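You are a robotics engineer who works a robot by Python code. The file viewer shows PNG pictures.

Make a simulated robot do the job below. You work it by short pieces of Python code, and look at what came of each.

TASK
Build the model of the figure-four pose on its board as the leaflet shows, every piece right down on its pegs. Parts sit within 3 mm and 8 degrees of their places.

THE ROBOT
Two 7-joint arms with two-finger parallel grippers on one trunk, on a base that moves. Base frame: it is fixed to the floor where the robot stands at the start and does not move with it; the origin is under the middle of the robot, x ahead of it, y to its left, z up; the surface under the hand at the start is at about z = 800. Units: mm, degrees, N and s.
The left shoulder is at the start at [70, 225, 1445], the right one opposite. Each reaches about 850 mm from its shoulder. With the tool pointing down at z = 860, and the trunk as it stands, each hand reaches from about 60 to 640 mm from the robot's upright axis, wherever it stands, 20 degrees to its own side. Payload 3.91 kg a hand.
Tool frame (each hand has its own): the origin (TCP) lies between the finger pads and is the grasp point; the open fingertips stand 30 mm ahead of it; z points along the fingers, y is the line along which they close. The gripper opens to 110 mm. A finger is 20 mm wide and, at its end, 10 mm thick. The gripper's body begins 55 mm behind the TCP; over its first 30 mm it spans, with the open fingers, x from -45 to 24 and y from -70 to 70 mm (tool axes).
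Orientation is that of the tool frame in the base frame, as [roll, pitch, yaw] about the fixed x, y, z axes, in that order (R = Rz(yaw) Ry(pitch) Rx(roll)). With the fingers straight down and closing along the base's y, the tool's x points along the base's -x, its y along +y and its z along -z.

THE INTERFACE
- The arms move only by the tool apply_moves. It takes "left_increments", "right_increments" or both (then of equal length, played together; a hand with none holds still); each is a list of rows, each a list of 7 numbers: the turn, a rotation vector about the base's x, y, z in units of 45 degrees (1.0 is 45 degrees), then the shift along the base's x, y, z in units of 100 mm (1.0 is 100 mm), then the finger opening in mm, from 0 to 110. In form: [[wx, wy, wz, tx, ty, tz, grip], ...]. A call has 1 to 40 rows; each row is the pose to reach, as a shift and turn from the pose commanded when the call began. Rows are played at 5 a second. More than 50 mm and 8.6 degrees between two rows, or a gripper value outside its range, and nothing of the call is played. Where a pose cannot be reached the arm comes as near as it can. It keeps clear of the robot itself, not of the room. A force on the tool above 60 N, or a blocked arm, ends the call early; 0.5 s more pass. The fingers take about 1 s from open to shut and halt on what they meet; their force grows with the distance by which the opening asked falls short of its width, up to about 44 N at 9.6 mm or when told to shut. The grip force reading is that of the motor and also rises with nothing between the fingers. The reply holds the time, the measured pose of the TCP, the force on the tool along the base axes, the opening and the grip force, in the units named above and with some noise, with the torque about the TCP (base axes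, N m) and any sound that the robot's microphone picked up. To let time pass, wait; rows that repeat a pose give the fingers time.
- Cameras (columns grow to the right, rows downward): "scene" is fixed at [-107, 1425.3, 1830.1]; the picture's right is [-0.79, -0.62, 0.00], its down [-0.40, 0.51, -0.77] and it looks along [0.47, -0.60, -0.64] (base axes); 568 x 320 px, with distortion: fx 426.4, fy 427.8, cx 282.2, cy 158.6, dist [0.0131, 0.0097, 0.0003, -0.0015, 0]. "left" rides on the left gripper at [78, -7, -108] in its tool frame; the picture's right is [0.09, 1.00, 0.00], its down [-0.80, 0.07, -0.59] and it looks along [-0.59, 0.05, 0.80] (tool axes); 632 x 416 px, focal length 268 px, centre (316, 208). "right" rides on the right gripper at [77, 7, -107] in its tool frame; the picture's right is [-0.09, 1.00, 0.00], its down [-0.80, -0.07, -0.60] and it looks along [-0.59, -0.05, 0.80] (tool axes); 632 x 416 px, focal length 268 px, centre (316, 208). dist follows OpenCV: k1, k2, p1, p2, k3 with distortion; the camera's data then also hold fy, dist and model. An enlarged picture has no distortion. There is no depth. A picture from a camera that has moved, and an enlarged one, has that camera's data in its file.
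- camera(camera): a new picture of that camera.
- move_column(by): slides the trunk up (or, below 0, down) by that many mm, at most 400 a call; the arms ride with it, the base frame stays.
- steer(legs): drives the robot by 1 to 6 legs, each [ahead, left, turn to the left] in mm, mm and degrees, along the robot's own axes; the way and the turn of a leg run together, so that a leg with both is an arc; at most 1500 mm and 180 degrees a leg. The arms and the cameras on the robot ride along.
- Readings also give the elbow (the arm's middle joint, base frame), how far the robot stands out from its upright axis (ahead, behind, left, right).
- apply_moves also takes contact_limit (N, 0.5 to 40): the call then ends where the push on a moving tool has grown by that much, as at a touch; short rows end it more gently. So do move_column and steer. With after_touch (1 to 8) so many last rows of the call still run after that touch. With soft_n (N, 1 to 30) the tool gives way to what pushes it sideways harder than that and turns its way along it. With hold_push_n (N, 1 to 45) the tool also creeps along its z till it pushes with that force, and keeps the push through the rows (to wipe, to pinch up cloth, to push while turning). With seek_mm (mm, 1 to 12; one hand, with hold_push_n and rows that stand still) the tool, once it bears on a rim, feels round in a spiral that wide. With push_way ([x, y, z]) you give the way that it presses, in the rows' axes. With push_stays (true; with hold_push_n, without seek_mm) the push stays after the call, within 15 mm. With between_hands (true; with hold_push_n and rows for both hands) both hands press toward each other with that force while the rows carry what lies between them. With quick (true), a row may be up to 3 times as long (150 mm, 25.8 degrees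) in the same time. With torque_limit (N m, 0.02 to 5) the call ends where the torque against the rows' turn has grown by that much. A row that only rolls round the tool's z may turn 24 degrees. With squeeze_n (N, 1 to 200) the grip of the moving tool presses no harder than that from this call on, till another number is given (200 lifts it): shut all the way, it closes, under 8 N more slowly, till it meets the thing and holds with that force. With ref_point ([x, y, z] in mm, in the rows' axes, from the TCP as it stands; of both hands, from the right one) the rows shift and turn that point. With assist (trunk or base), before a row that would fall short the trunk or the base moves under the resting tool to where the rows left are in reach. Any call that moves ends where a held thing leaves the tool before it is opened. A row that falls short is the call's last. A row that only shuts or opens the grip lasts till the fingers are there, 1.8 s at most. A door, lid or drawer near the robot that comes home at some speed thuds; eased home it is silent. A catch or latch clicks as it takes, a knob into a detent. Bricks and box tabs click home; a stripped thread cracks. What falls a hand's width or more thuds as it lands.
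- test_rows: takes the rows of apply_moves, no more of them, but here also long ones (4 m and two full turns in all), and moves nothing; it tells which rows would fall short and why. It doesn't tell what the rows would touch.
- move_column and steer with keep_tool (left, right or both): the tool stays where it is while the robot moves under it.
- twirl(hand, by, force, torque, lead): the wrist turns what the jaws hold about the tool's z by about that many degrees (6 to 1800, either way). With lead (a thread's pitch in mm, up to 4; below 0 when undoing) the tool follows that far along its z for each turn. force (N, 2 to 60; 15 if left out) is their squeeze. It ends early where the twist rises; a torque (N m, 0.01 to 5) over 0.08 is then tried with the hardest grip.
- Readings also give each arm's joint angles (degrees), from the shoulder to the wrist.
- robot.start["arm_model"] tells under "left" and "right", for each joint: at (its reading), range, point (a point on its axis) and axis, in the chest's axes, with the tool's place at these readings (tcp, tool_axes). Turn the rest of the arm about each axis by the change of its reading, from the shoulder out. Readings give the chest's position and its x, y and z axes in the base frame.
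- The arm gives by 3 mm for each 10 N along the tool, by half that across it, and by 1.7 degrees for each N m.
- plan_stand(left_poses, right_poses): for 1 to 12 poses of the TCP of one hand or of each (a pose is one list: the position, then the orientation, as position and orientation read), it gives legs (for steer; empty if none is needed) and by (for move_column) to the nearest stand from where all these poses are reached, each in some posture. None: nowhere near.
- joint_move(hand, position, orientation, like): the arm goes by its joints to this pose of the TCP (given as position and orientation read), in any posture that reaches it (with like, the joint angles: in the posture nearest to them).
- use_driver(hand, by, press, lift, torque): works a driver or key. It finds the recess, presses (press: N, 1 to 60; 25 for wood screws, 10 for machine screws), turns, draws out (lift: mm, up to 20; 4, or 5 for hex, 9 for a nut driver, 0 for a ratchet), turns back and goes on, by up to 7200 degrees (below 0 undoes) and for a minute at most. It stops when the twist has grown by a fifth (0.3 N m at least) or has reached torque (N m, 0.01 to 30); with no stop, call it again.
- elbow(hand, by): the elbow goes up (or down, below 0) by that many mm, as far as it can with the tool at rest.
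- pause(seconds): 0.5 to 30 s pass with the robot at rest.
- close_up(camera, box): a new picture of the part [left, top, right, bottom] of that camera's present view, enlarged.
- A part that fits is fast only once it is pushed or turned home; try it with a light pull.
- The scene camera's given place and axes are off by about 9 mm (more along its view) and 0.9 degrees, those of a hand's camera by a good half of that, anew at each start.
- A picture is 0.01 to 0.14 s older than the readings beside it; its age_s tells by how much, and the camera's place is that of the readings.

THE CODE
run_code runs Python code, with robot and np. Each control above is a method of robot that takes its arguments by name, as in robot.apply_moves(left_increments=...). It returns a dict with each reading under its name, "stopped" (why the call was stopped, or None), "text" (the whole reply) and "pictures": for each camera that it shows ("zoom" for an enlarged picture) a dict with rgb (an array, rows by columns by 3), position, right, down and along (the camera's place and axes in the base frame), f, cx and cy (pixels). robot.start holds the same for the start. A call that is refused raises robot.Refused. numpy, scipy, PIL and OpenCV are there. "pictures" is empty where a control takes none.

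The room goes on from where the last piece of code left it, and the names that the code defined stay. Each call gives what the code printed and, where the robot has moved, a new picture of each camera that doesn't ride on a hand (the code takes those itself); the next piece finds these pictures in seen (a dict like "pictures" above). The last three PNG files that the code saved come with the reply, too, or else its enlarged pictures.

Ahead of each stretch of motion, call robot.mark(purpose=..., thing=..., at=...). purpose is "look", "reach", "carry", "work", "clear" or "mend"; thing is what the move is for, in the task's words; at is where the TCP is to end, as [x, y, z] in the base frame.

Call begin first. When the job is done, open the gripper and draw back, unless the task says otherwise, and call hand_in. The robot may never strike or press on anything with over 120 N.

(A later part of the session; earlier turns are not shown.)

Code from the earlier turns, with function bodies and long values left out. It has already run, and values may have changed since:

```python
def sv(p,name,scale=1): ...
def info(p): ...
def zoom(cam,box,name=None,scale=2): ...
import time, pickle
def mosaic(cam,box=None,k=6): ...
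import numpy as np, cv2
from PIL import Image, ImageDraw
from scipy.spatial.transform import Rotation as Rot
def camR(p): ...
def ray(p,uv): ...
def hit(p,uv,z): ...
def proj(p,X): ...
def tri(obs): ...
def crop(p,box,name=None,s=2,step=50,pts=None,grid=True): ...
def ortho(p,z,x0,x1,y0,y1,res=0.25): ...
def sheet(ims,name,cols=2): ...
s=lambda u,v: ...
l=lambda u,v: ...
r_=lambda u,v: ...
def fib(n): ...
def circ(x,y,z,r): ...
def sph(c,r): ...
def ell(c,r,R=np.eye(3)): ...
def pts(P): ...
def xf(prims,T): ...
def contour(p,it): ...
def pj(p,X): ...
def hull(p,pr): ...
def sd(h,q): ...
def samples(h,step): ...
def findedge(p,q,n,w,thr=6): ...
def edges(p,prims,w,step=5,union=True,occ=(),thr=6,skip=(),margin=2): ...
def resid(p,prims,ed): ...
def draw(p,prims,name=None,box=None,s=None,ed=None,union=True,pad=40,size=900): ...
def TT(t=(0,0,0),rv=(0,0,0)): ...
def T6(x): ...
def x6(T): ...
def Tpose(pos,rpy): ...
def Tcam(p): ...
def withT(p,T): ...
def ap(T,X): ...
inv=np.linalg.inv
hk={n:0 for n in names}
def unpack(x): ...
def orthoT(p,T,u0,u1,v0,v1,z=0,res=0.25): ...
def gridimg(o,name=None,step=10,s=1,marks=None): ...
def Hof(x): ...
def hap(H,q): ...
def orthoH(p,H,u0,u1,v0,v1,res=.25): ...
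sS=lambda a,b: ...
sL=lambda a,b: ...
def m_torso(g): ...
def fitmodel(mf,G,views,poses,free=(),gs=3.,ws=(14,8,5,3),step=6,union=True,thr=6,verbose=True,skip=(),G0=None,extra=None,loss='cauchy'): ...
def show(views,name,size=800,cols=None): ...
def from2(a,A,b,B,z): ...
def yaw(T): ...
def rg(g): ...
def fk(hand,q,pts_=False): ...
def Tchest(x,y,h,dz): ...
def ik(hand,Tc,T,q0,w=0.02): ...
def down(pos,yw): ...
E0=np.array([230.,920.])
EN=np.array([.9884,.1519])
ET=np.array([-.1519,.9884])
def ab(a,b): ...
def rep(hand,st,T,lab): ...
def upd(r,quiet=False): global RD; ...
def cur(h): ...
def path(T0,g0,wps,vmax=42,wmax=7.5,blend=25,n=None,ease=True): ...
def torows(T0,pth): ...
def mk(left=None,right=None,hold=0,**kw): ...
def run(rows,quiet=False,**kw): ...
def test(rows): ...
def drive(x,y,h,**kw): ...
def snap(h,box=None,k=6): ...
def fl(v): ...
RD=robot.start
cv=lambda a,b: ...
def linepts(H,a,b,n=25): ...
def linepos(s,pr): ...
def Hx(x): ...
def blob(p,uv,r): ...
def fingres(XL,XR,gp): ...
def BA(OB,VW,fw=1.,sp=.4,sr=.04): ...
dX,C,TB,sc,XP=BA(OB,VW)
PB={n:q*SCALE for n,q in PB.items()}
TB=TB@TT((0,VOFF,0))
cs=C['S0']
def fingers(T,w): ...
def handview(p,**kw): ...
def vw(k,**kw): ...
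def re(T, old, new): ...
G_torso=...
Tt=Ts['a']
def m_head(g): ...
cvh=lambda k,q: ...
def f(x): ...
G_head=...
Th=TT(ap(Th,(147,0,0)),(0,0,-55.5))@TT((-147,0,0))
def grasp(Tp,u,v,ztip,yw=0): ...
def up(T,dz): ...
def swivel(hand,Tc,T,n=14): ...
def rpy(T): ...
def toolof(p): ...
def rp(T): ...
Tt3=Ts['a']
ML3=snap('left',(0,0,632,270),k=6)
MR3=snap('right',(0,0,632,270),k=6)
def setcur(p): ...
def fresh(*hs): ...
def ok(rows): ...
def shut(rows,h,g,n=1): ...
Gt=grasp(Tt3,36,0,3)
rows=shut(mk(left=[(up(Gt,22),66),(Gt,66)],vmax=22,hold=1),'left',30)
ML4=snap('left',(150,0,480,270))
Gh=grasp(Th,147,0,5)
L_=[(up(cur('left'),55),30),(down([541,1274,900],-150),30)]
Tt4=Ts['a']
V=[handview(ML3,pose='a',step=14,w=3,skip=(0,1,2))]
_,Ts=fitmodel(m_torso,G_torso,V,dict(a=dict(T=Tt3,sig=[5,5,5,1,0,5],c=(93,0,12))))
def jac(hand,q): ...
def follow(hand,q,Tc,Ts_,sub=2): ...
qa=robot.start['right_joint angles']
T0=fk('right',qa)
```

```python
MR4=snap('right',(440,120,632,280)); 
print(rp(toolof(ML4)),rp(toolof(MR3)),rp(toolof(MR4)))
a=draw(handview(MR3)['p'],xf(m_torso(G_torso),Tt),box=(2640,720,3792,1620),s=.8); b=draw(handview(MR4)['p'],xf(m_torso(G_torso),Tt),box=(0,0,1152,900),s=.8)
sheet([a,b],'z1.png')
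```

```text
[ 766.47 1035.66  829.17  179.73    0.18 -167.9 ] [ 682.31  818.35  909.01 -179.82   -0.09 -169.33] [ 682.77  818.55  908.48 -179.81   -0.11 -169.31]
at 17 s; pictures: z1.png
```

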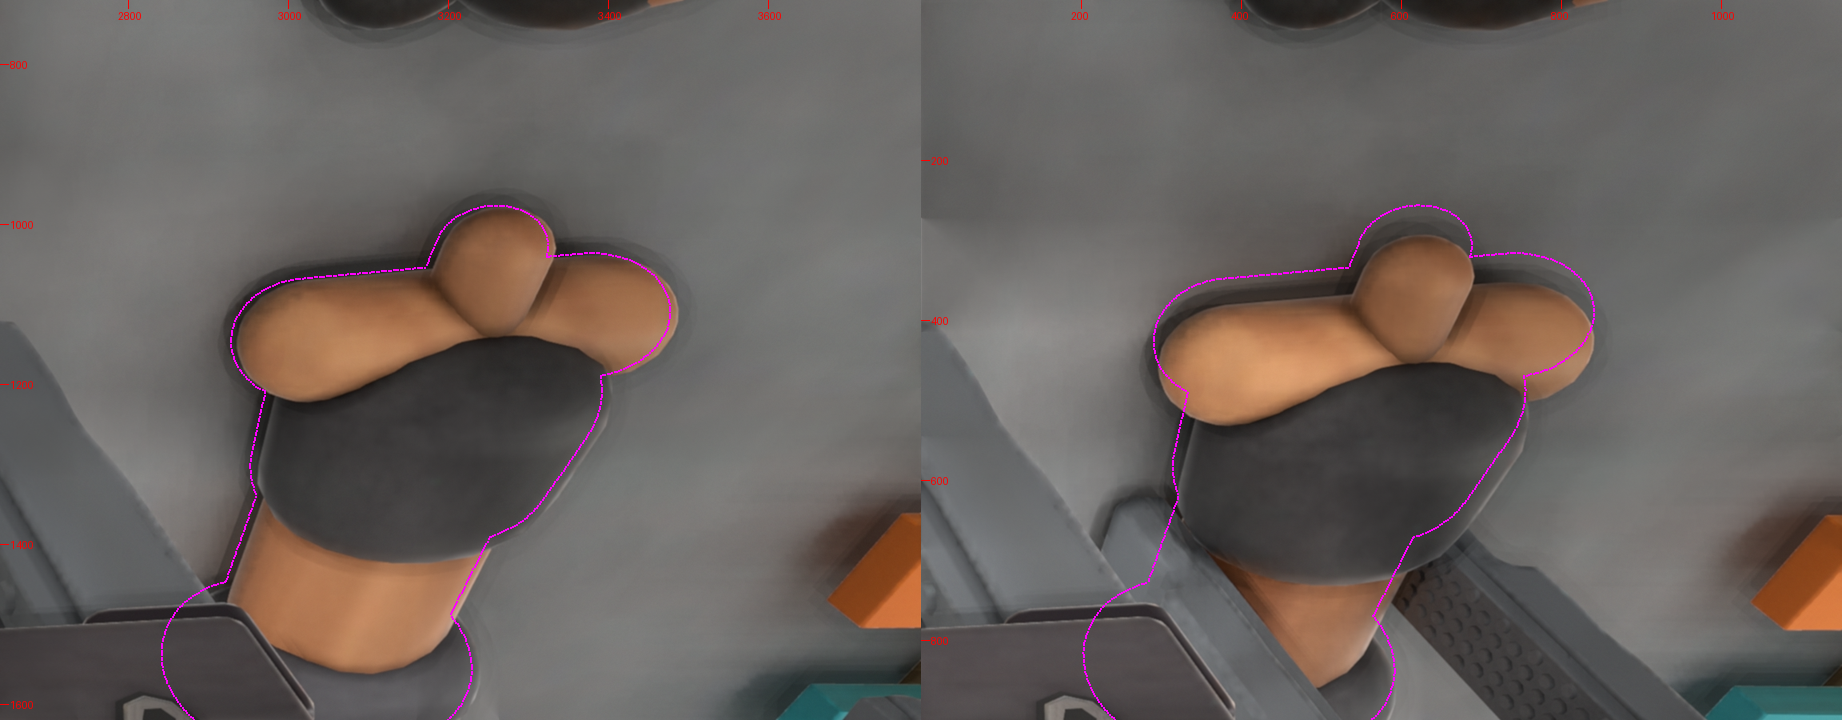

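```python
SZ4=mosaic('scene',(100,215,195,268))
occL=fingers(toolof(ML4),42.6)
def hv2(p,**kw):
    v=handview(p,**kw); v['occ']=v['occ']+occL; return v
V=[dict(p=cs,pose='a',sig=.5,w=.5,step=4),vw('ML2',pose='a',step=8),vw('MR2',pose='a',step=8),handview(ML3,pose='b',step=14,w=2,sig=1.5),handview(MR3,pose='c',step=10,w=2),hv2(MR4,pose='d',step=10,w=2),handview(ML4,pose='e',step=16,w=3,sig=2)]
sg=[5,5,5,0,0,5]; c_=(60,0,15); Td=TT((6.5,1.4,0))@Tt
t=time.time()
G2,Ts=fitmodel(m_torso,G_torso,V,dict(a=dict(T=Tt,sig=[1,1,.01,0,0,1],c=c_),b=dict(T=Tt3,sig=sg,c=c_),c=dict(T=Tt,sig=sg,c=c_),d=dict(T=Td,sig=[5,5,5,5,5,5],c=c_),e=dict(T=Tt4,sig=[5,5,5,5,5,5],c=c_)),free=[k for k in G_torso if k not in('su','sv','sr')],gs=1,ws=(8,4,3))
print(rg(G2),time.time()-t)
for k in 'abcde': print(k,rp(Ts[k]))
print('moved (right cam)',rp(inv(Ts['c'])@Ts['d']),'(left cam)',rp(inv(Ts['b'])@Ts['e']))
show(V[3:],'z1.png',900,2); sv(SZ4,'z2.png',2)
```

```text
n 157 med|r| 0.27 mean -0.21 >2px 0.01
  n 90 med|r| 0.32 mean 0.18 >2px 0.01
  n 158 med|r| 0.32 mean 0.06 >2px 0.02
  n 230 med|r| 0.46 mean 0.01 >2px 0.03
  n 138 med|r| 0.34 mean -0.04 >2px 0.03
  n 114 med|r| 0.45 mean 0.00 >2px 0.01
  n 171 med|r| 0.53 mean 0.05 >2px 0.03
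  sd [0.03 0.02 0.01 0.03 0.02 0.02 0.11 0.02 0.1  0.13 0.15 0.06 0.22 0.31 0.35 0.18 0.16 0.11 0.02 0.03 0.17 0.16 0.3  0.03]
{'pu': 1.72, 'pv': 11.77, 'pz': 14.05, 'pa': 20.12, 'pb': 20.18, 'pc': 19.24, 'wv': 9.62, 'wz': 13.67, 'wb': 12.53, 'wc': 13.1, 'c1u': 61.18, 'c1v': 9.19, 'c1z': 15.35, 'c1a': 16.83, 'c1b': 17.78, 'c1c': 16.16, 'c2u': 77.79, 'c2v': 9.75, 'c2z': 15.63, 'c2a': 17.83, 'c2b': 18.64, 'c2c': 16.8, 'su': 92.95, 'sv': 25.99, 'sz': 11.83, 'sr': 11.97, 'nu': 111.9, 'nz': 15.01, 'nr': 8.0} 46.54083800315857
a [ 800.41 1041.23  795.12    0.      0.   -167.82]
b [ 798.99 1042.32  798.39    0.      0.   -167.76]
c [ 799.98 1041.89  796.36    0.      0.   -167.7 ]
d [ 805.52 1041.89  799.29    0.59    1.06 -168.52]
e [ 807.29 1044.42  797.4     0.1     1.03 -168.09]
moved (right cam) [-5.41  1.18  2.92  0.59  1.06 -0.83] (left cam) [-8.56 -0.3  -0.99  0.1   1.03 -0.33]
at 17 s; pictures: z1.png, z2.png
```

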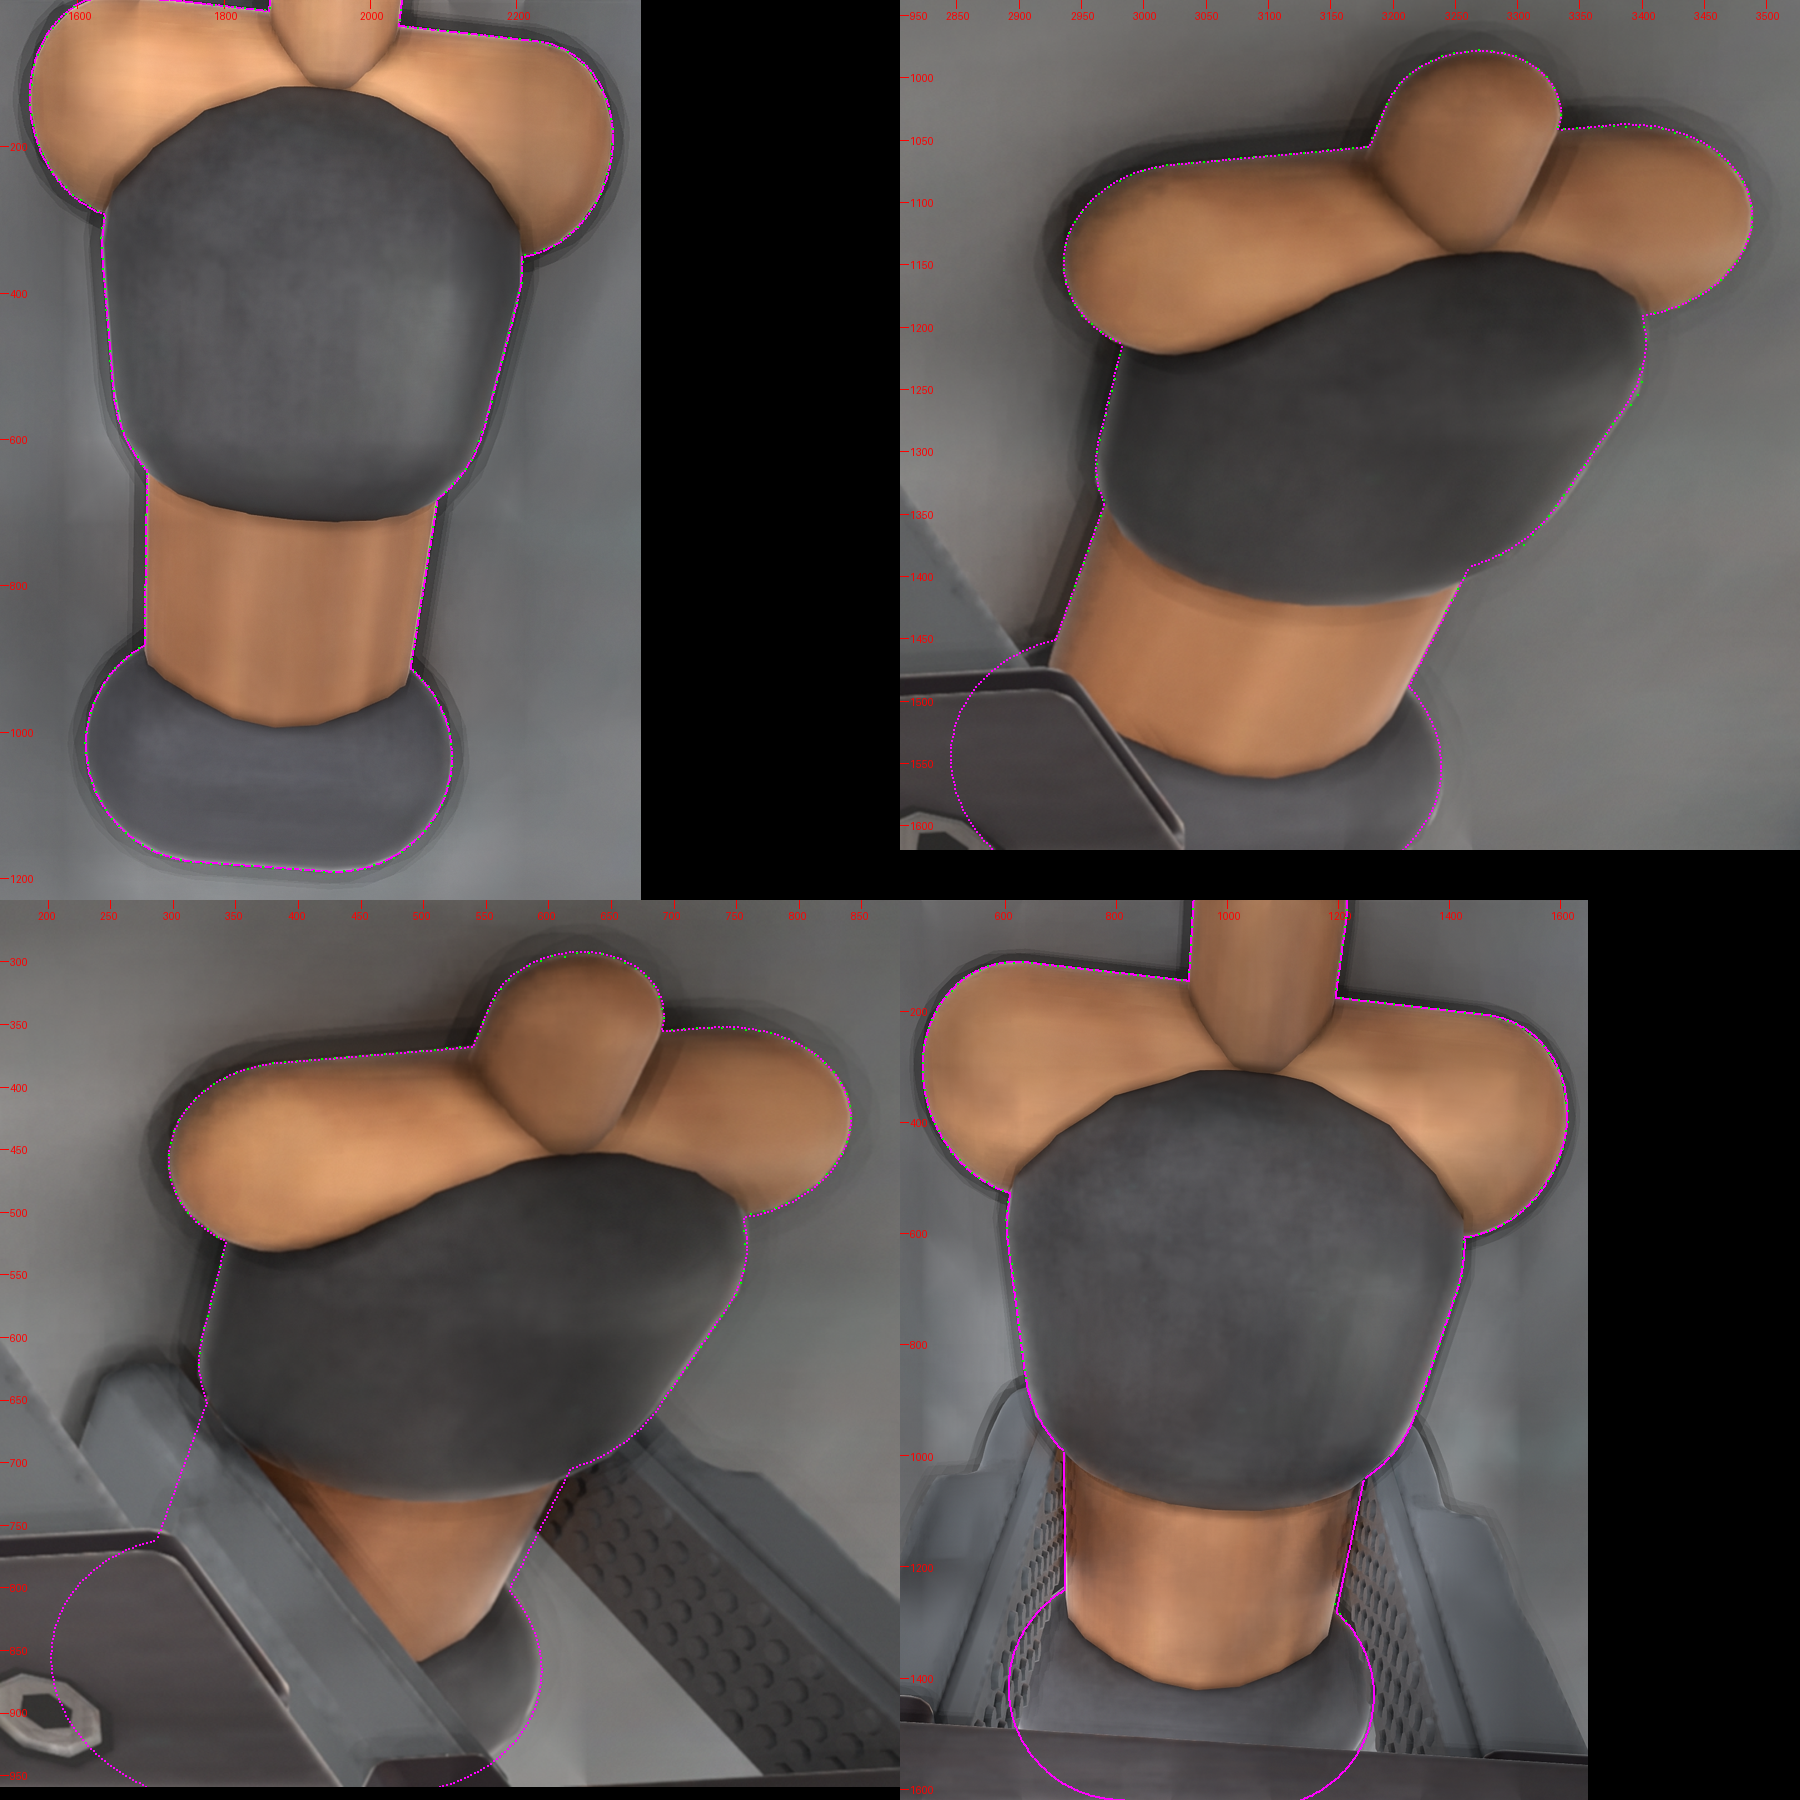

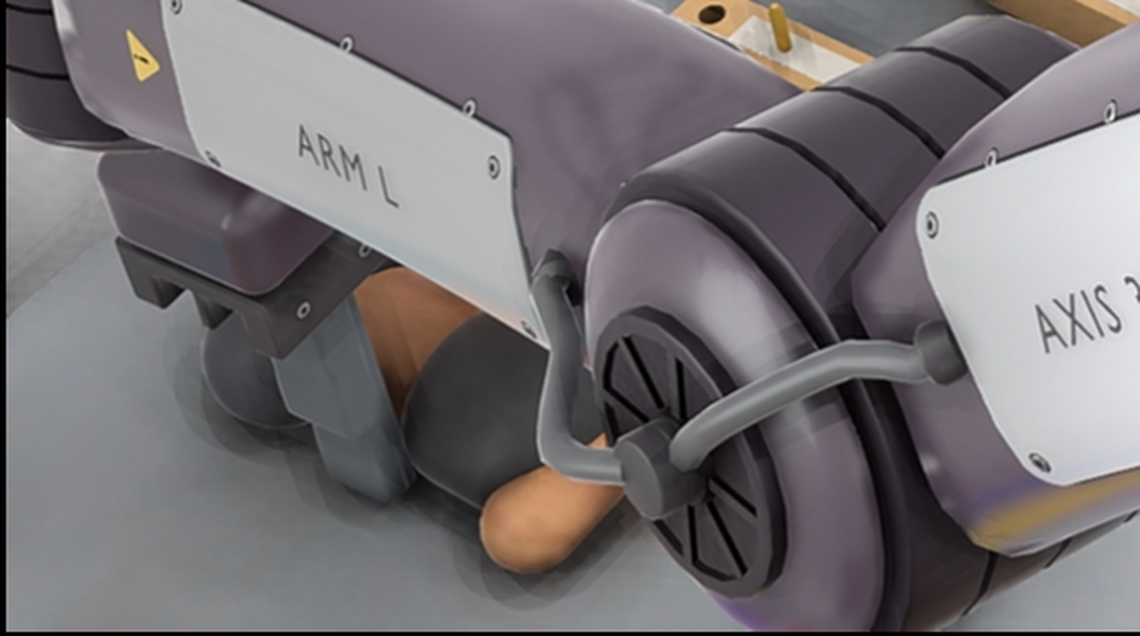

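```python
G_torso=G2; Tt4=Ts['e']; IN={'left':inv(toolof(ML4))@Tt4}; INREF={'left':ML4}
print('tool in torso',rp(inv(IN['left'])))
def chestnow():
    T=np.eye(4); T[:3,:3]=np.array(RD['chest axes']).T; T[:3,3]=RD['chest position']; return T
def sim(h,wps,q=None,T0=None,Tc=None,g=50,every=1,pr=True):
    q=np.array(RD[h+'_joint angles'] if q is None else q,float); Tc=chestnow() if Tc is None else Tc
    Tm=Tc@fk(h,q); T0=Tm if T0 is None else T0
    Q=follow(h,q,Tc,[T for T,_ in path(Tm,g,[(w[0] if isinstance(w,tuple) else w,g) for w in wps])])
    if pr:
        for i in sorted(set(list(range(0,len(Q),every))+[len(Q)-1])): print('   ',i+1,np.round(Q[i]).astype(int),'el',np.round(ap(Tc,fk(h,Q[i],True)[1][3])).astype(int))
    return Q[-1]
print('left, failing path'); sim('left',L_,every=2)
print('right, failing path'); sim('right',[down([650,940,900],-169)],every=1)
x,y,h=RD['robot x, y, heading']
print('head pregrasp'); swivel('right',chestnow(),up(Gh,90),8)
```

```text
tool in torso [ 41.17   0.19  32.52 179.64  -0.86   0.19]
left, failing path
    1 [ 43   0 -16  39 -46 -76  60] el [ 435 1091 1109]
    3 [ 41  -2  -6  48 -55 -87  65] el [ 429 1087 1103]
    5 [ 31  -3  10  63 -68 -99  69] el [ 390 1078 1070]
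    7 [  24   -8   26   76  -74 -108   64] el [ 362 1053 1052]
    9 [  21  -12   40   86  -76 -113   55] el [ 347 1036 1046]
    11 [  21  -13   51   93  -75 -115   46] el [ 342 1033 1044]
    13 [  21  -13   56   95  -75 -115   42] el [ 342 1036 1044]
right, failing path
    1 [  12   -8  -13   89  -20 -104   31] el [ 360  678 1031]
    2 [  14   -9  -17   87  -19 -103   35] el [ 364  685 1033]
    3 [  15  -10  -21   84  -18 -102   38] el [ 369  694 1037]
    4 [  17  -12  -25   81  -16 -101   41] el [ 375  704 1042]
    5 [  18  -13  -26   79  -16 -101   42] el [ 379  710 1045]
head pregrasp
    [  21  -16  -35   75   -2 -102  -76] m 7 [ 388  734 1057]
    [  21  -18  -30   74  -21 -102  -62] m 5 [ 386  740 1059]
    [  23  -21  -23   70  -43 -103  -44] m 2 [ 390  752 1067]
    [  23  -21  -23   70  -44 -103  -44] m 2 [ 391  752 1067]
    [ 72  -8 -91  56 -82 -16  37] m 2 [ 553  724 1227]
    [ 75  -8 -95  58 -79 -11  39] m 5 [ 556  725 1239]
    [ 76  -8 -97  58 -78  -9  40] m 6 [ 557  726 1244]
    [  79   -9 -102   59  -76   -5   42] m 8 [ 559  728 1255]
at 17 s; pictures: none, as the robot has not moved
```

```python
# leaflet's plane
tops=[]
for uv,n in(((464,333),'lfc'),((783,121),'lfd')):
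    d=ray(cs,np.array(uv)/.7); e=(XP['lfd']-XP['lfc']); t_=((XP[n]-cs['position'])@e)/(d@e); tops.append(cs['position']+d*t_)
AB=lambda X:np.array([(X[:2]-E0)@EN,(X[:2]-E0)@ET,X[2]])
print([AB(t_).round() for t_ in tops],AB(XP['lfc']),AB(XP['lfd']))
qL=np.array([41,-3,-5,48,-56,-89,65.])
Tc2=Tchest(180,837,28.3,-130)
print('right at head'); swivel('right',Tc2,up(Gh,70),8)
print('right rows from present posture'); qh=sim('right',[up(Gh,70),Gh],Tc=Tc2,every=3)
Pt=TB@inv(IN['left']); Ph=grasp(TB,147,0,5); print(rp(Pt),rp(Ph))
for a_,b_ in((-150,-640),(-200,-640),(-200,-700)):
    TcM=Tchest(*ab(a_,b_),8.7,0); print('stand',a_,b_)
    sim('left',[up(Pt,40),Pt],q=qL,Tc=TcM,every=5)
```

```text
[array([ 628., -277., 1062.]), array([ 612., -696., 1061.])] [ 477.18 -271.94  800.95] [ 462.31 -691.35  801.46]
right at head
    [   9   -8  -14   92  -21 -104  -61] m 11 [ 389  741 1025]
    [   9   -8  -13   92  -24 -104  -59] m 11 [ 388  743 1026]
    [ 67  22 -86  81 -82 -20  50] m 2 [ 626  712 1205]
    [ 69  22 -89  81 -80 -18  52] m 4 [ 629  714 1215]
    [ 70  22 -90  81 -79 -17  52] m 5 [ 630  715 1218]
    [ 70  22 -91  82 -79 -16  52] m 5 [ 631  715 1220]
    [ 73  22 -95  82 -77 -14  54] m 7 [ 634  718 1232]
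    [  92   15 -123   87  -57    4   66] m 24 [ 638  752 1316]
right rows from present posture
    1 [  12   -7  -10   90  -21 -104   29] el [ 401  745 1029]
    4 [  12   -9   -9   90  -28 -105   18] el [ 397  750 1029]
    7 [  12  -10   -7   89  -36 -105    4] el [ 393  757 1031]
    10 [  12  -12   -4   89  -44 -106   -9] el [ 389  764 1033]
    13 [  12  -14   -2   88  -52 -107  -23] el [ 386  773 1035]
    16 [  13  -13   -2   84  -59 -105  -33] el [ 390  771 1035]
    19 [ 14  -5 -10  76 -57 -92 -28] el [ 419  738 1031]
[504.2  426.7  854.03 179.64  -0.86 -80.8 ] [520.59 322.15 856.51 180.     0.   -80.99]
stand -150 -640
    1 [ 40  -3  -5  49 -56 -89  66] el [ 423  508 1230]
    6 [ 19  -5  -3  73 -50 -94  89] el [ 332  487 1169]
    11 [ -1   0 -11  90 -36 -89 114] el [ 228  494 1145]
    16 [-10   8 -20  90 -21 -77 132] el [ 175  523 1149]
    17 [-10   8 -21  88 -21 -75 132] el [ 177  525 1149]
stand -200 -640
    1 [ 40  -3  -5  49 -56 -89  66] el [ 374  501 1230]
    6 [ 22  -4  -4  68 -48 -92  88] el [ 299  485 1176]
    11 [  5  -1 -10  83 -34 -88 111] el [ 213  487 1149]
    16 [ -3   4 -18  81 -20 -77 128] el [ 169  503 1145]
    17 [ -2   4 -18  80 -19 -76 128] el [ 171  505 1145]
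stand -200 -700
    1 [ 40  -3  -5  49 -56 -89  66] el [ 383  442 1230]
    6 [ 22  -3  -2  69 -50 -93  86] el [ 305  431 1175]
    11 [  4   0  -3  84 -37 -88 108] el [ 214  433 1148]
    16 [ -5   5  -8  84 -24 -77 122] el [ 163  450 1146]
    17 [ -5   5  -8  82 -24 -76 123] el [ 165  452 1146]
at 17 s; pictures: none, as the robot has not moved
```

```python
def future(x,y,h,dz):
    x0,y0,h0=RD['robot x, y, heading']; dz0=-RD['trunk travel left (down, up)'][1]
    return Tchest(x0,y0,h0,dz0)@inv(Tchest(x,y,h,dz))
for hd in(26,28.3,32):
    F=future(180.3,836.9,hd,0); Tc2=Tchest(180.3,836.9,hd,0); start=inv(F)@cur('right'); print(hd,rp(start))
    w1=down([*start[:2,3],start[2,3]-50],yaw(start)); w=[w1,up(Gh,65),Gh]
    ok(mk(right=[(F@T,60) for T in w])); sim('right',w,Tc=Tc2,every=5)
```

```text
26 [ 664.57  972.18 1038.48 -179.81   -0.11 -151.61]
21 rows: every row is in reach
    1 [  12   -7  -11   89  -21 -103   30] el [ 399  734 1158]
    6 [ 13  -5 -13  79 -29 -93  19] el [ 409  726 1159]
    11 [ 16  -2 -16  72 -42 -87   2] el [ 425  722 1162]
    16 [ 21   2 -25  63 -52 -77 -14] el [ 455  717 1171]
    21 [ 28   2 -40  45 -40 -60 -27] el [ 480  731 1186]
28.3 [ 658.75  991.51 1038.48 -179.81   -0.11 -149.31]
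21 rows: every row is in reach
    1 [  12   -7  -11   89  -21 -103   30] el [ 403  743 1158]
    6 [ 13  -4 -12  79 -30 -93  18] el [ 412  734 1158]
    11 [ 15  -1 -15  72 -44 -86   1] el [ 429  726 1161]
    16 [ 20   4 -25  64 -53 -76 -17] el [ 461  717 1170]
    20 [ 26   5 -38  48 -41 -60 -26] el [ 482  727 1181]
32 [ 647.77 1022.06 1038.48 -179.81   -0.11 -145.61]
20 rows: every row is in reach
    1 [  12   -7  -11   89  -21 -103   30] el [ 408  758 1158]
    6 [ 12  -4 -11  80 -30 -94  18] el [ 417  746 1157]
    11 [ 13  -1 -12  75 -44 -87   0] el [ 430  734 1157]
    16 [ 17   5 -20  68 -54 -77 -16] el [ 461  718 1164]
    20 [ 22   8 -34  53 -41 -62 -25] el [ 485  723 1174]
at 17 s; pictures: scene
```

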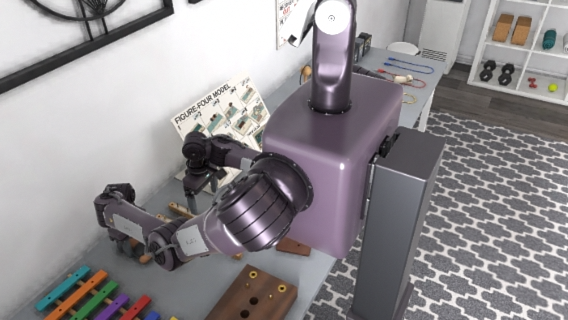

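```python
robot.mark(purpose='carry',thing='torso',at=fl(Pt[:3,3]))
upd(robot.move_column(by=130))
robot.mark(purpose='reach',thing='head',at=fl(Gh[:3,3]))
upd(robot.steer(legs=[[0,0,20]])); fresh()
st_=cur('right'); w1=up(st_,-50)
rows=mk(right=[(w1,95),(up(Gh,60),62)])
if ok(rows): run(rows)
MR5=snap('right',(200,0,430,270)); ML5=snap('left',(150,0,480,270))
V=[handview(MR5,pose='a',step=8,w=3)]
_,Ts=fitmodel(m_head,G_head,V,dict(a=dict(T=Th,sig=[5,5,5,0,0,5],c=(147,0,15)))); Th5=Ts['a']; print(ap(Th,(147,0,0)),ap(Th5,(147,0,0)),yaw(Th5)); show(V,'z1.png',800)
Image.fromarray(np.abs(ML5['rgb'].astype(int)-ML4['rgb']).clip(0,85).astype(np.uint8)*3).resize((990,810)).save('z2.png')
```

```text
t 19.5 stopped: None | base [180.3, 836.9, 8.3] trunk [-940.0, 0.0]
  left [765.5, 1035.5, 957.9] [180.0, 0.0, -167.9] F [-0.5, 0.9, -0.5] M [0.0, -0.05, 0.02] w 42.6 43.8 q [ 43   0 -16  38 -45 -75  60] el [ 436 1094 1239]
  right [683.7, 819.2, 1035.8] [-179.7, -0.1, -169.3] F [0.3, 0.1, 0.0] M [0.04, 0.02, 0.0] w 98.0 0.1 q [  12   -7  -11   90  -21 -104   30] el [ 358  676 1160]
t 20.8 stopped: None | base [180.5, 835.9, 28.3] trunk [-939.0, 1.0]
  left [660.2, 1222.2, 958.6] [-179.8, 0.0, -148.3] F [-0.1, 0.4, -1.5] M [0.02, -0.03, -0.04] w 42.6 44.3 q [ 43   0 -16  38 -45 -75  60] el [ 334 1167 1238]
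  right [658.5, 991.4, 1035.7] [-179.6, -0.3, -149.4] F [-0.1, 0.7, -0.8] M [0.0, -0.01, 0.03] w 98.0 0.1 q [  12   -7  -11   90  -21 -104   30] el [ 401  745 1158]
19 rows: every row is in reach
t 25.1 stopped: None | base [180.5, 835.9, 28.3] trunk [-939.0, 1.0]
  left [662.0, 1221.0, 959.2] [180.0, 0.0, -148.2] F [-0.7, -0.2, -0.9] M [0.02, -0.03, 0.01] w 42.6 44.2 q [ 43   0 -16  38 -45 -75  60] el [ 334 1167 1238]
  right [630.5, 993.7, 889.4] [179.6, -0.3, -55.4] F [0.0, -0.4, 0.0] M [-0.03, 0.01, 0.0] w 62.2 0.0 q [ 20   5 -28  63 -52 -73 -20] el [ 466  712 1170]
  >> ["right joints allow a turn about the tool's z of: [170.0, -240.0]"]
  n 158 med|r| 0.95 mean 0.13 >2px 0.27
  sd [0.06 0.02 0.12 0.07]
[629.84 995.19 794.82] [628.68 997.08 797.21] -54.722543148449155
at 25 s; pictures: scene, z1.png, z2.png
```

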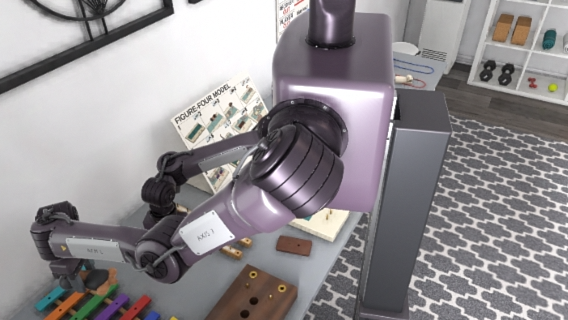

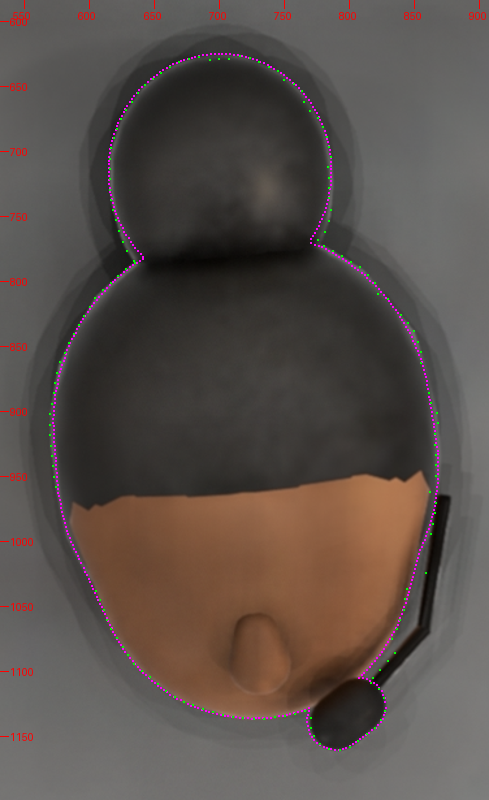

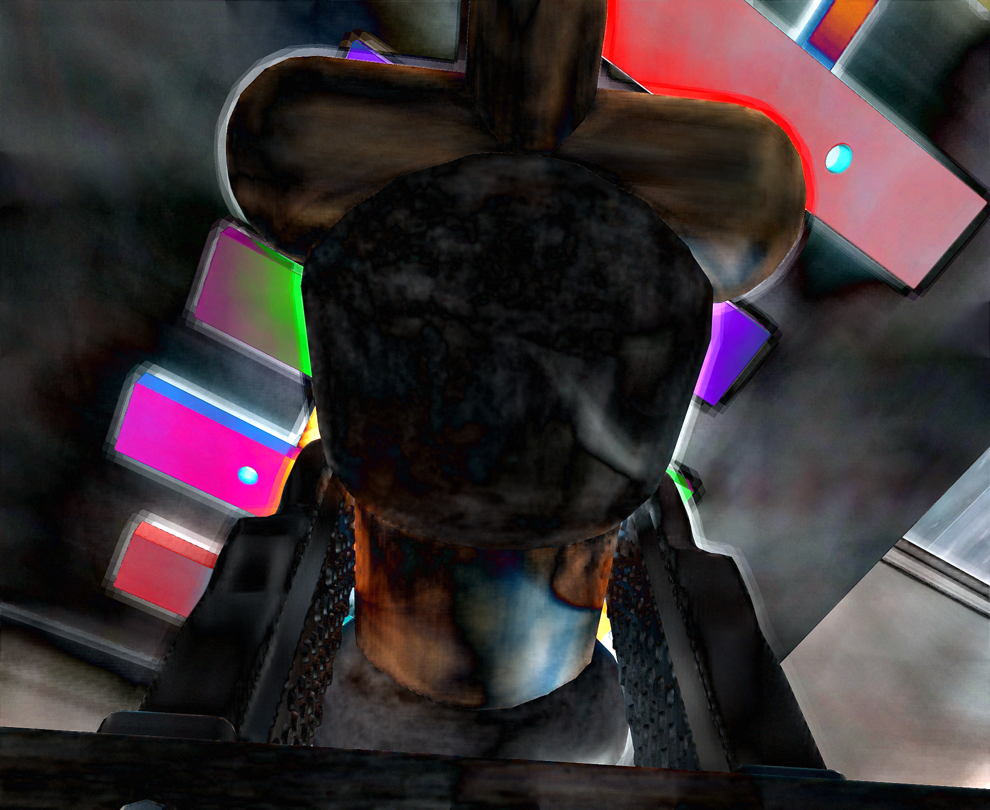

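```python
fresh()
Gh=grasp(Th5,146.5,0,4.5)
rows=shut(mk(right=[(up(Gh,22),56),(Gh,56)],vmax=22,hold=1),'right',26)
if ok(rows): run(rows)
MR6=snap('right',(200,30,430,280)); print(rp(toolof(MR6)),rp(Gh))
V=[handview(MR6,pose='a',step=8,w=3)]
_,Ts=fitmodel(m_head,G_head,V,dict(a=dict(T=Th5,sig=[5,5,5,3,0,5],c=(147,0,15)))); Th6=Ts['a']; print(ap(Th6,(147,0,0)),rp(Th6)[3:]); show(V,'z1.png',900)
```

```text
7 rows: every row is in reach
t 28.1 stopped: None | base [180.5, 835.9, 28.3] trunk [-939.0, 1.0]
  left [662.0, 1220.9, 959.2] [180.0, 0.0, -147.9] F [-0.8, 0.0, -1.2] M [-0.02, -0.01, -0.02] w 42.6 44.4 q [ 43   0 -16  38 -45 -75  60] el [ 334 1167 1238]
  right [628.4, 998.4, 829.6] [180.0, 0.3, -54.9] F [0.6, -0.5, -0.2] M [-0.03, -0.03, 0.0] w 37.1 43.8 q [ 24   5 -38  50 -40 -60 -27] el [ 480  724 1177]
  >> ["right joints allow a turn about the tool's z of: [120.0, -230.0]"]
[ 628.66  998.52  831.48 -179.97    0.28  -54.96] [628.39 997.49 831.71 180.     0.   -54.72]
  n 184 med|r| 1.04 mean -0.09 >2px 0.25
  sd [0.04 0.03 0.06 0.25 0.13]
[628.41 998.63 797.2 ] [ -0.83  -0.   -54.98]
at 28 s; pictures: scene, z1.png
```

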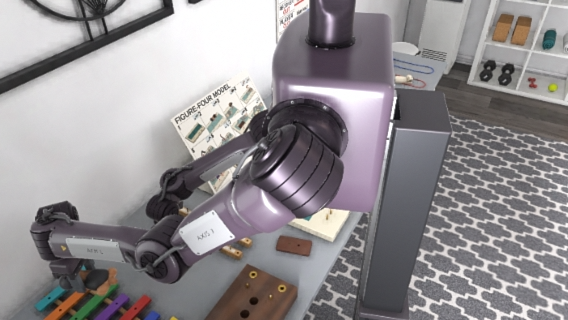

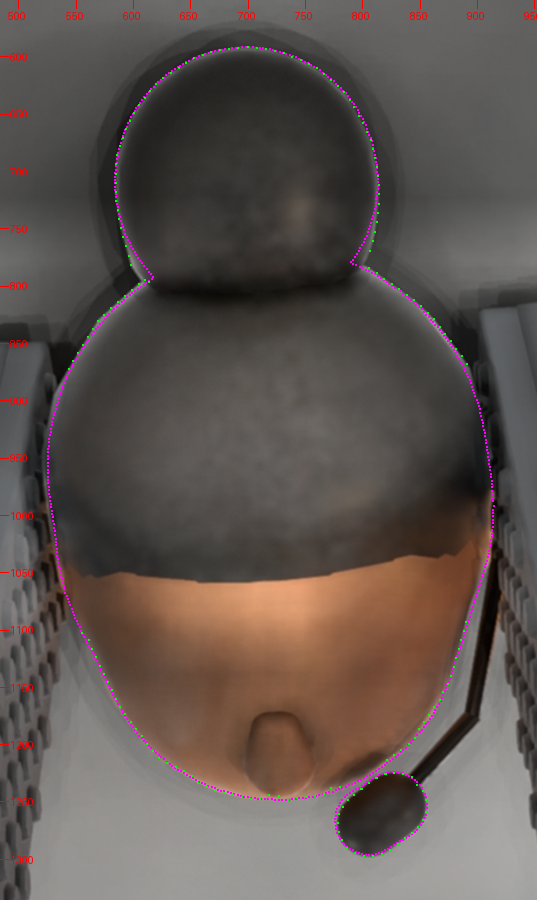

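```python
IN['right']=inv(toolof(MR6))@Th6; INREF['right']=MR6
Ph=TB@inv(IN['right']); fresh()
x,y,h=RD['robot x, y, heading']; Tb=TT((x,y,0),(0,0,h)); rel=lambda p,yw:Tb@down(p,yw)
print(rp(inv(Tb)@cur('left')),rp(inv(Tb)@cur('right')))
R_=[up(cur('right'),50),rel([440,-150,935],-88)]; L_=[rel([520,170,950],-165)]
print('R'); qr=sim('right',R_,every=3); print('L'); ql=sim('left',L_,every=3)
ok(mk(left=[(T,30) for T in L_],right=[(T,26) for T in R_]))
for a_,b_ in((-170,-620),(-170,-660),(-170,-700)):
    TcM=Tchest(*ab(a_,b_),8.7,0); print('stand',a_,b_)
    sim('left',[up(Pt,30),Pt],q=ql,Tc=TcM,every=5); print(); sim('right',[up(Ph,30),Ph],q=qr,Tc=TcM,every=3)
```

```text
[ 608.79  109.88  959.98  179.72    0.03 -176.32] [ 471.69  -69.29  831.48 -179.97    0.28  -83.26]
R
    1 [ 24   5 -36  53 -43 -63 -25] el [ 479  719 1174]
    4 [ 14   6 -17  73 -64 -79 -16] el [ 445  692 1157]
    6 [  9   1  -3  81 -76 -88 -14] el [ 415  696 1150]
L
    1 [ 39   1 -15  43 -48 -77  63] el [ 321 1163 1223]
    4 [ 23   2  -3  65 -59 -86  74] el [ 254 1141 1175]
    5 [ 21   2  -1  68 -60 -87  75] el [ 244 1136 1170]
6 rows: every row is in reach
stand -170 -620
    1 [ 20   2  -1  69 -60 -87  76] el [ 312  540 1172]
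    6 [  7   1  -6  81 -46 -87  97] el [ 248  523 1151]
    11 [ -5   4 -17  89 -26 -83 122] el [ 186  524 1145]
    15 [ -6   6 -23  84 -17 -76 130] el [ 177  531 1146]

    1 [  8   2  -5  81 -74 -87 -13] el [ 325   66 1151]
    4 [  7   7 -28  81 -58 -79  -6] el [ 318   49 1150]
    7 [ 12   8 -44  73 -44 -70  -5] el [ 338   49 1155]
stand -170 -660
    1 [ 20   2  -1  69 -60 -87  76] el [ 318  501 1172]
    6 [  7   1  -4  81 -47 -87  96] el [ 252  486 1150]
    11 [ -6   4 -11  90 -29 -83 119] el [ 182  486 1146]
    15 [ -8   6 -16  86 -20 -76 127] el [ 170  496 1147]

    1 [  9   2  -5  81 -74 -87 -13] el [ 332   28 1151]
    4 [  9   5 -27  80 -59 -81  -6] el [ 330   20 1151]
    7 [ 14   3 -47  70 -43 -72  -3] el [ 350   37 1157]
    8 [ 15   3 -48  68 -41 -70  -3] el [ 355   37 1158]
stand -170 -700
    1 [ 20   2  -1  69 -60 -87  76] el [ 324  461 1171]
    6 [  6   2  -1  81 -48 -87  94] el [ 256  449 1150]
    11 [ -8   4  -5  91 -32 -83 116] el [ 182  447 1146]
    15 [-10   6  -9  88 -24 -76 123] el [ 166  458 1148]

    1 [  9   2  -5  81 -75 -87 -13] el [ 338  -11 1152]
    4 [  9   4 -26  79 -60 -82  -6] el [ 340  -12 1152]
    7 [ 15  -1 -46  69 -44 -76  -2] el [ 359   20 1159]
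    9 [ 18  -2 -52  62 -38 -70  -3] el [ 371   29 1164]
at 28 s; pictures: scene
```

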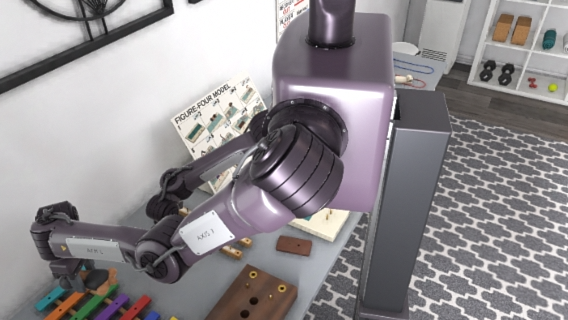

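```python
for p_,yw in(([480,-150,1005],-88),([470,-150,1005],-110),([470,-150,1005],-125)):
    R_=[up(cur('right'),50),rel(p_,yw)]; print(p_,yw); qr=sim('right',R_,every=4)
    ok(mk(left=[(T,30) for T in L_],right=[(T,26) for T in R_],vmax=32))
    TcM=Tchest(*ab(-170,-670),8.7,0); sim('right',[up(Ph,60),Ph],q=qr,Tc=TcM,every=3)
```

```text
[480, -150, 1005] -88
    1 [ 24   5 -36  53 -42 -62 -25] el [ 480  720 1174]
    5 [ 17  -1  -7  73 -72 -88 -15] el [ 443  726 1161]
    8 [  17  -17   18   82  -81 -111  -26] el [ 404  788 1171]
9 rows: every row is in reach
    1 [  16  -16   17   82  -81 -110  -24] el [ 351  110 1172]
    4 [ 10  -9  -6  80 -83 -98   0] el [ 331   76 1157]
    7 [ 14   0 -38  76 -66 -80  13] el [ 353   40 1158]
    10 [ 20   3 -55  65 -49 -66   8] el [ 381   34 1167]
[470, -150, 1005] -110
    1 [ 24   5 -36  53 -42 -62 -25] el [ 480  720 1174]
    5 [ 14  -2  -6  76 -66 -90 -10] el [ 428  724 1156]
    8 [  12  -14   12   88  -68 -107  -12] el [ 389  768 1160]
9 rows: every row is in reach
    1 [  11  -14   11   88  -69 -107  -11] el [ 331   95 1162]
    4 [  7  -7  -9  85 -71 -97   1] el [ 315   67 1152]
    7 [ 12   0 -37  77 -62 -82   9] el [ 344   41 1155]
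    10 [ 19   3 -53  65 -47 -67   6] el [ 376   34 1165]
[470, -150, 1005] -125
    1 [ 24   5 -36  52 -42 -62 -26] el [ 480  720 1175]
    5 [ 15   1 -13  73 -59 -85 -10] el [ 437  715 1157]
    9 [  10  -11    8   89  -59 -104   -4] el [ 388  752 1155]
    10 [  10  -12    8   90  -59 -105   -4] el [ 386  754 1156]
10 rows: every row is in reach
    1 [   9  -11    7   90  -59 -105   -4] el [ 324   84 1157]
    4 [  5  -6 -11  87 -63 -96   2] el [ 309   61 1150]
    7 [ 11   0 -37  78 -58 -83   6] el [ 338   41 1154]
    10 [ 18   3 -52  65 -46 -68   4] el [ 372   34 1163]
at 28 s; pictures: scene
```

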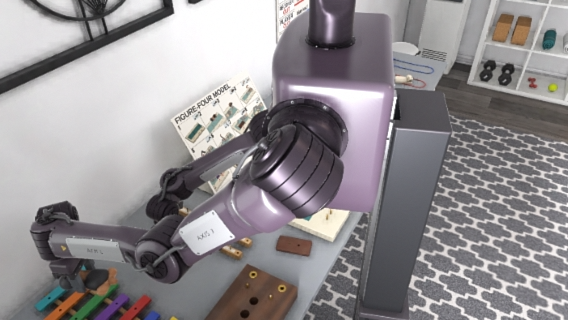

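```python
R_=[up(cur('right'),50),rel([475,-165,995],-100)]
rows=mk(left=[(T,30) for T in L_],right=[(T,26) for T in R_],vmax=32)
for r in rows['left_increments']: r[6]=30.
robot.mark(purpose='carry',thing='head',at=fl(Ph[:3,3]))
if ok(rows):
    run(rows)
    if 'out of reach' not in RD['text']:
        robot.mark(purpose='carry',thing='torso',at=fl(Pt[:3,3]))
        drive(*ab(-170,-670),8.7); fresh()
        ML7=snap('left',(0,0,632,270)); MR7=snap('right',(0,0,632,290)); sv(ML7,'z1.png',.4); sv(MR7,'z2.png',.4)
```

```text
9 rows: every row is in reach
t 31.0 stopped: None | base [180.5, 835.9, 28.3] trunk [-939.0, 1.0]
  left [555.5, 1231.0, 949.5] [-179.8, -0.3, -136.9] F [-0.6, 0.7, -2.1] M [0.03, 0.02, -0.01] w 42.6 44.0 q [ 19   2  -1  69 -58 -87  74] el [ 236 1134 1168]
  right [676.8, 914.6, 995.0] [-179.8, -0.2, -71.5] F [0.0, -0.7, -1.3] M [-0.01, -0.02, -0.02] w 37.1 44.3 q [  11  -10   12   86  -68 -103  -22] el [ 399  751 1157]
  >> ["left joints allow a turn about the tool's z of: [340.0, -200.0]", "right joints allow a turn about the tool's z of: [0.0, 0.0]"]
leg [-208.54096791884677, -570.2007636487707, -19.6]
t 35.5 stopped: None | base [163.6, 234.4, 8.3] trunk [-939.0, 1.0]
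  left [648.1, 480.3, 949.2] [-179.7, 0.0, -156.9] F [-0.8, 0.2, -1.3] M [0.01, 0.02, 0.01] w 42.6 43.9 q [ 19   2  -2  69 -58 -86  74] el [ 315  496 1167]
  right [655.2, 141.5, 994.6] [-179.9, -0.3, -91.5] F [-0.2, -0.6, -0.4] M [0.0, 0.01, 0.0] w 37.1 44.2 q [   8   -7    6   90  -50 -100  -36] el [ 318   66 1152]
at 35 s; pictures: scene, z1.png, z2.png
```

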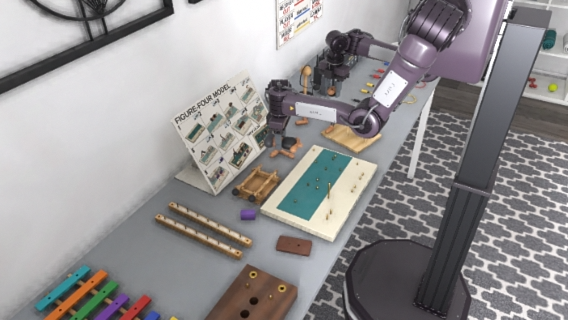

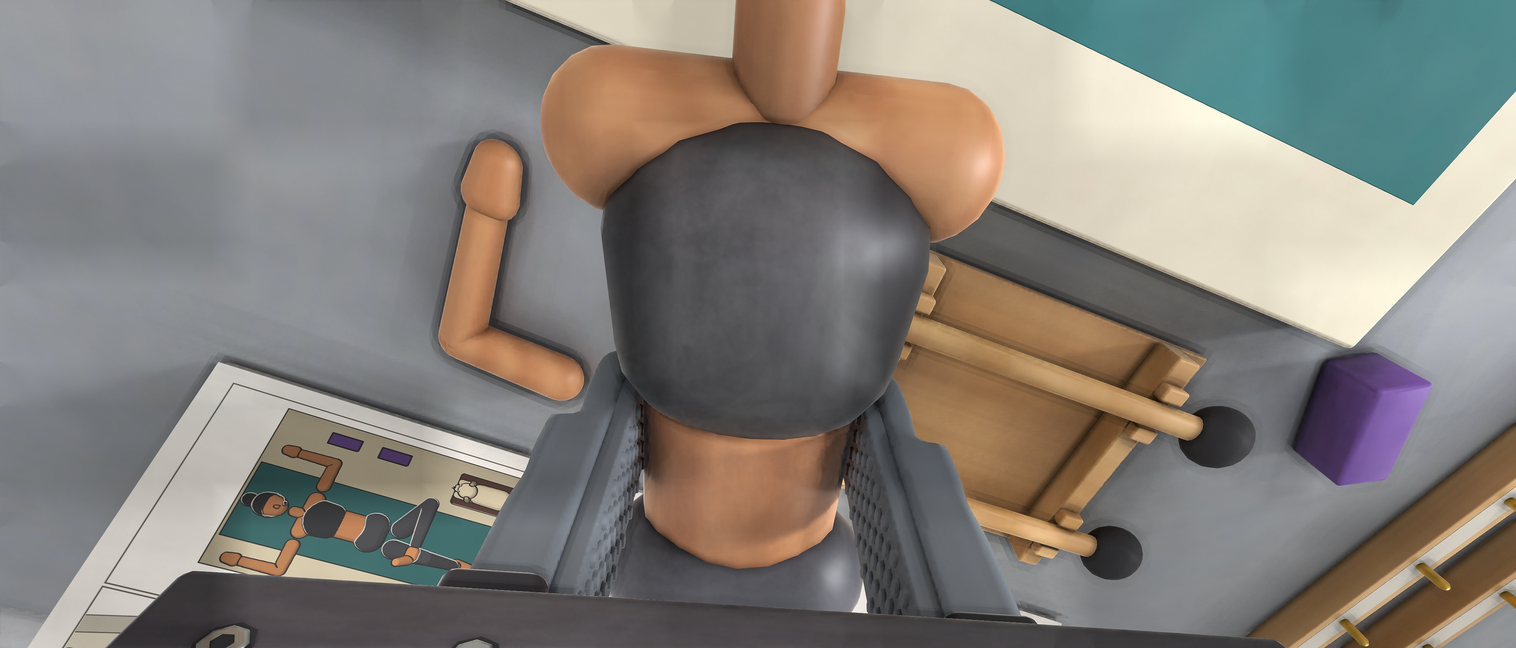

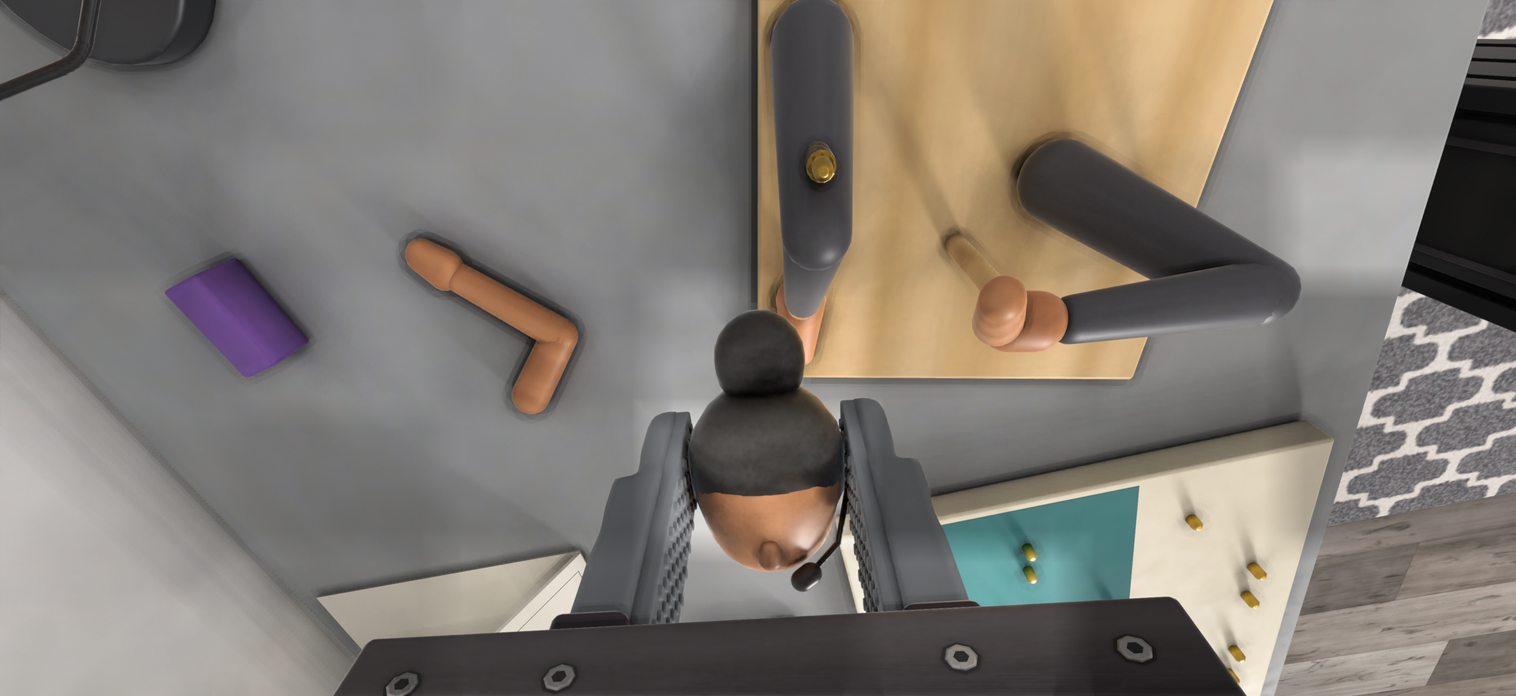

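```python
PN=list(PB)
def m_board(g):
    pr=[[pts([[u,v,0] for u in(-g['mu'],g['mu']) for v in(-g['mv'],g['mv'])])]]
    for n in PN:
        x,y,h=g[n+'u'],g[n+'v'],g['h%d'%hk[n]]
        pr.append([pts(np.vstack([circ(x,y,0,g['r'])[::2],circ(x,y,h-g['t'],g['r'])[::2],circ(x,y,h,g['r2'])[::2]]))])
    return pr
G_board=dict(mu=184.7,mv=59.75,r=3.,r2=1.5,t=3.,h0=10.96,h1=8.7,h2=21.24,h3=70.16)
for n in PN: G_board[n+'u'],G_board[n+'v']=PB[n][:2]
BSTEP=[30]+[7]*len(PN)
rows=mk(left=[(up(Pt,60),30),(up(Pt,21),30)])
if ok(rows): run(rows)
ML8=snap('left',(0,0,632,270)); S8=mosaic('scene',(255,125,385,245)); S8=withT(S8,Tcam(cs)); sv(ML8,'z1.png',.45); sv(S8,'z2.png',1.5)
```

```text
15 rows: every row is in reach
t 39.0 stopped: None | base [163.5, 234.1, 8.3] trunk [-939.0, 1.0]
  left [504.3, 423.6, 874.7] [179.8, -0.6, -81.0] F [0.3, -0.2, -1.3] M [0.04, 0.0, -0.02] w 42.6 44.9 q [-10   6 -15  91 -21 -79 127] el [ 162  490 1145]
  right [653.5, 141.0, 995.7] [-179.8, -0.2, -91.5] F [-0.8, -0.3, 0.4] M [0.01, 0.0, 0.01] w 37.1 43.9 q [   8   -7    6   90  -50 -100  -36] el [ 323   66 1151]
  >> ["left joints allow a turn about the tool's z of: [360.0, -110.0]"]
at 39 s; pictures: scene, z1.png, z2.png
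```

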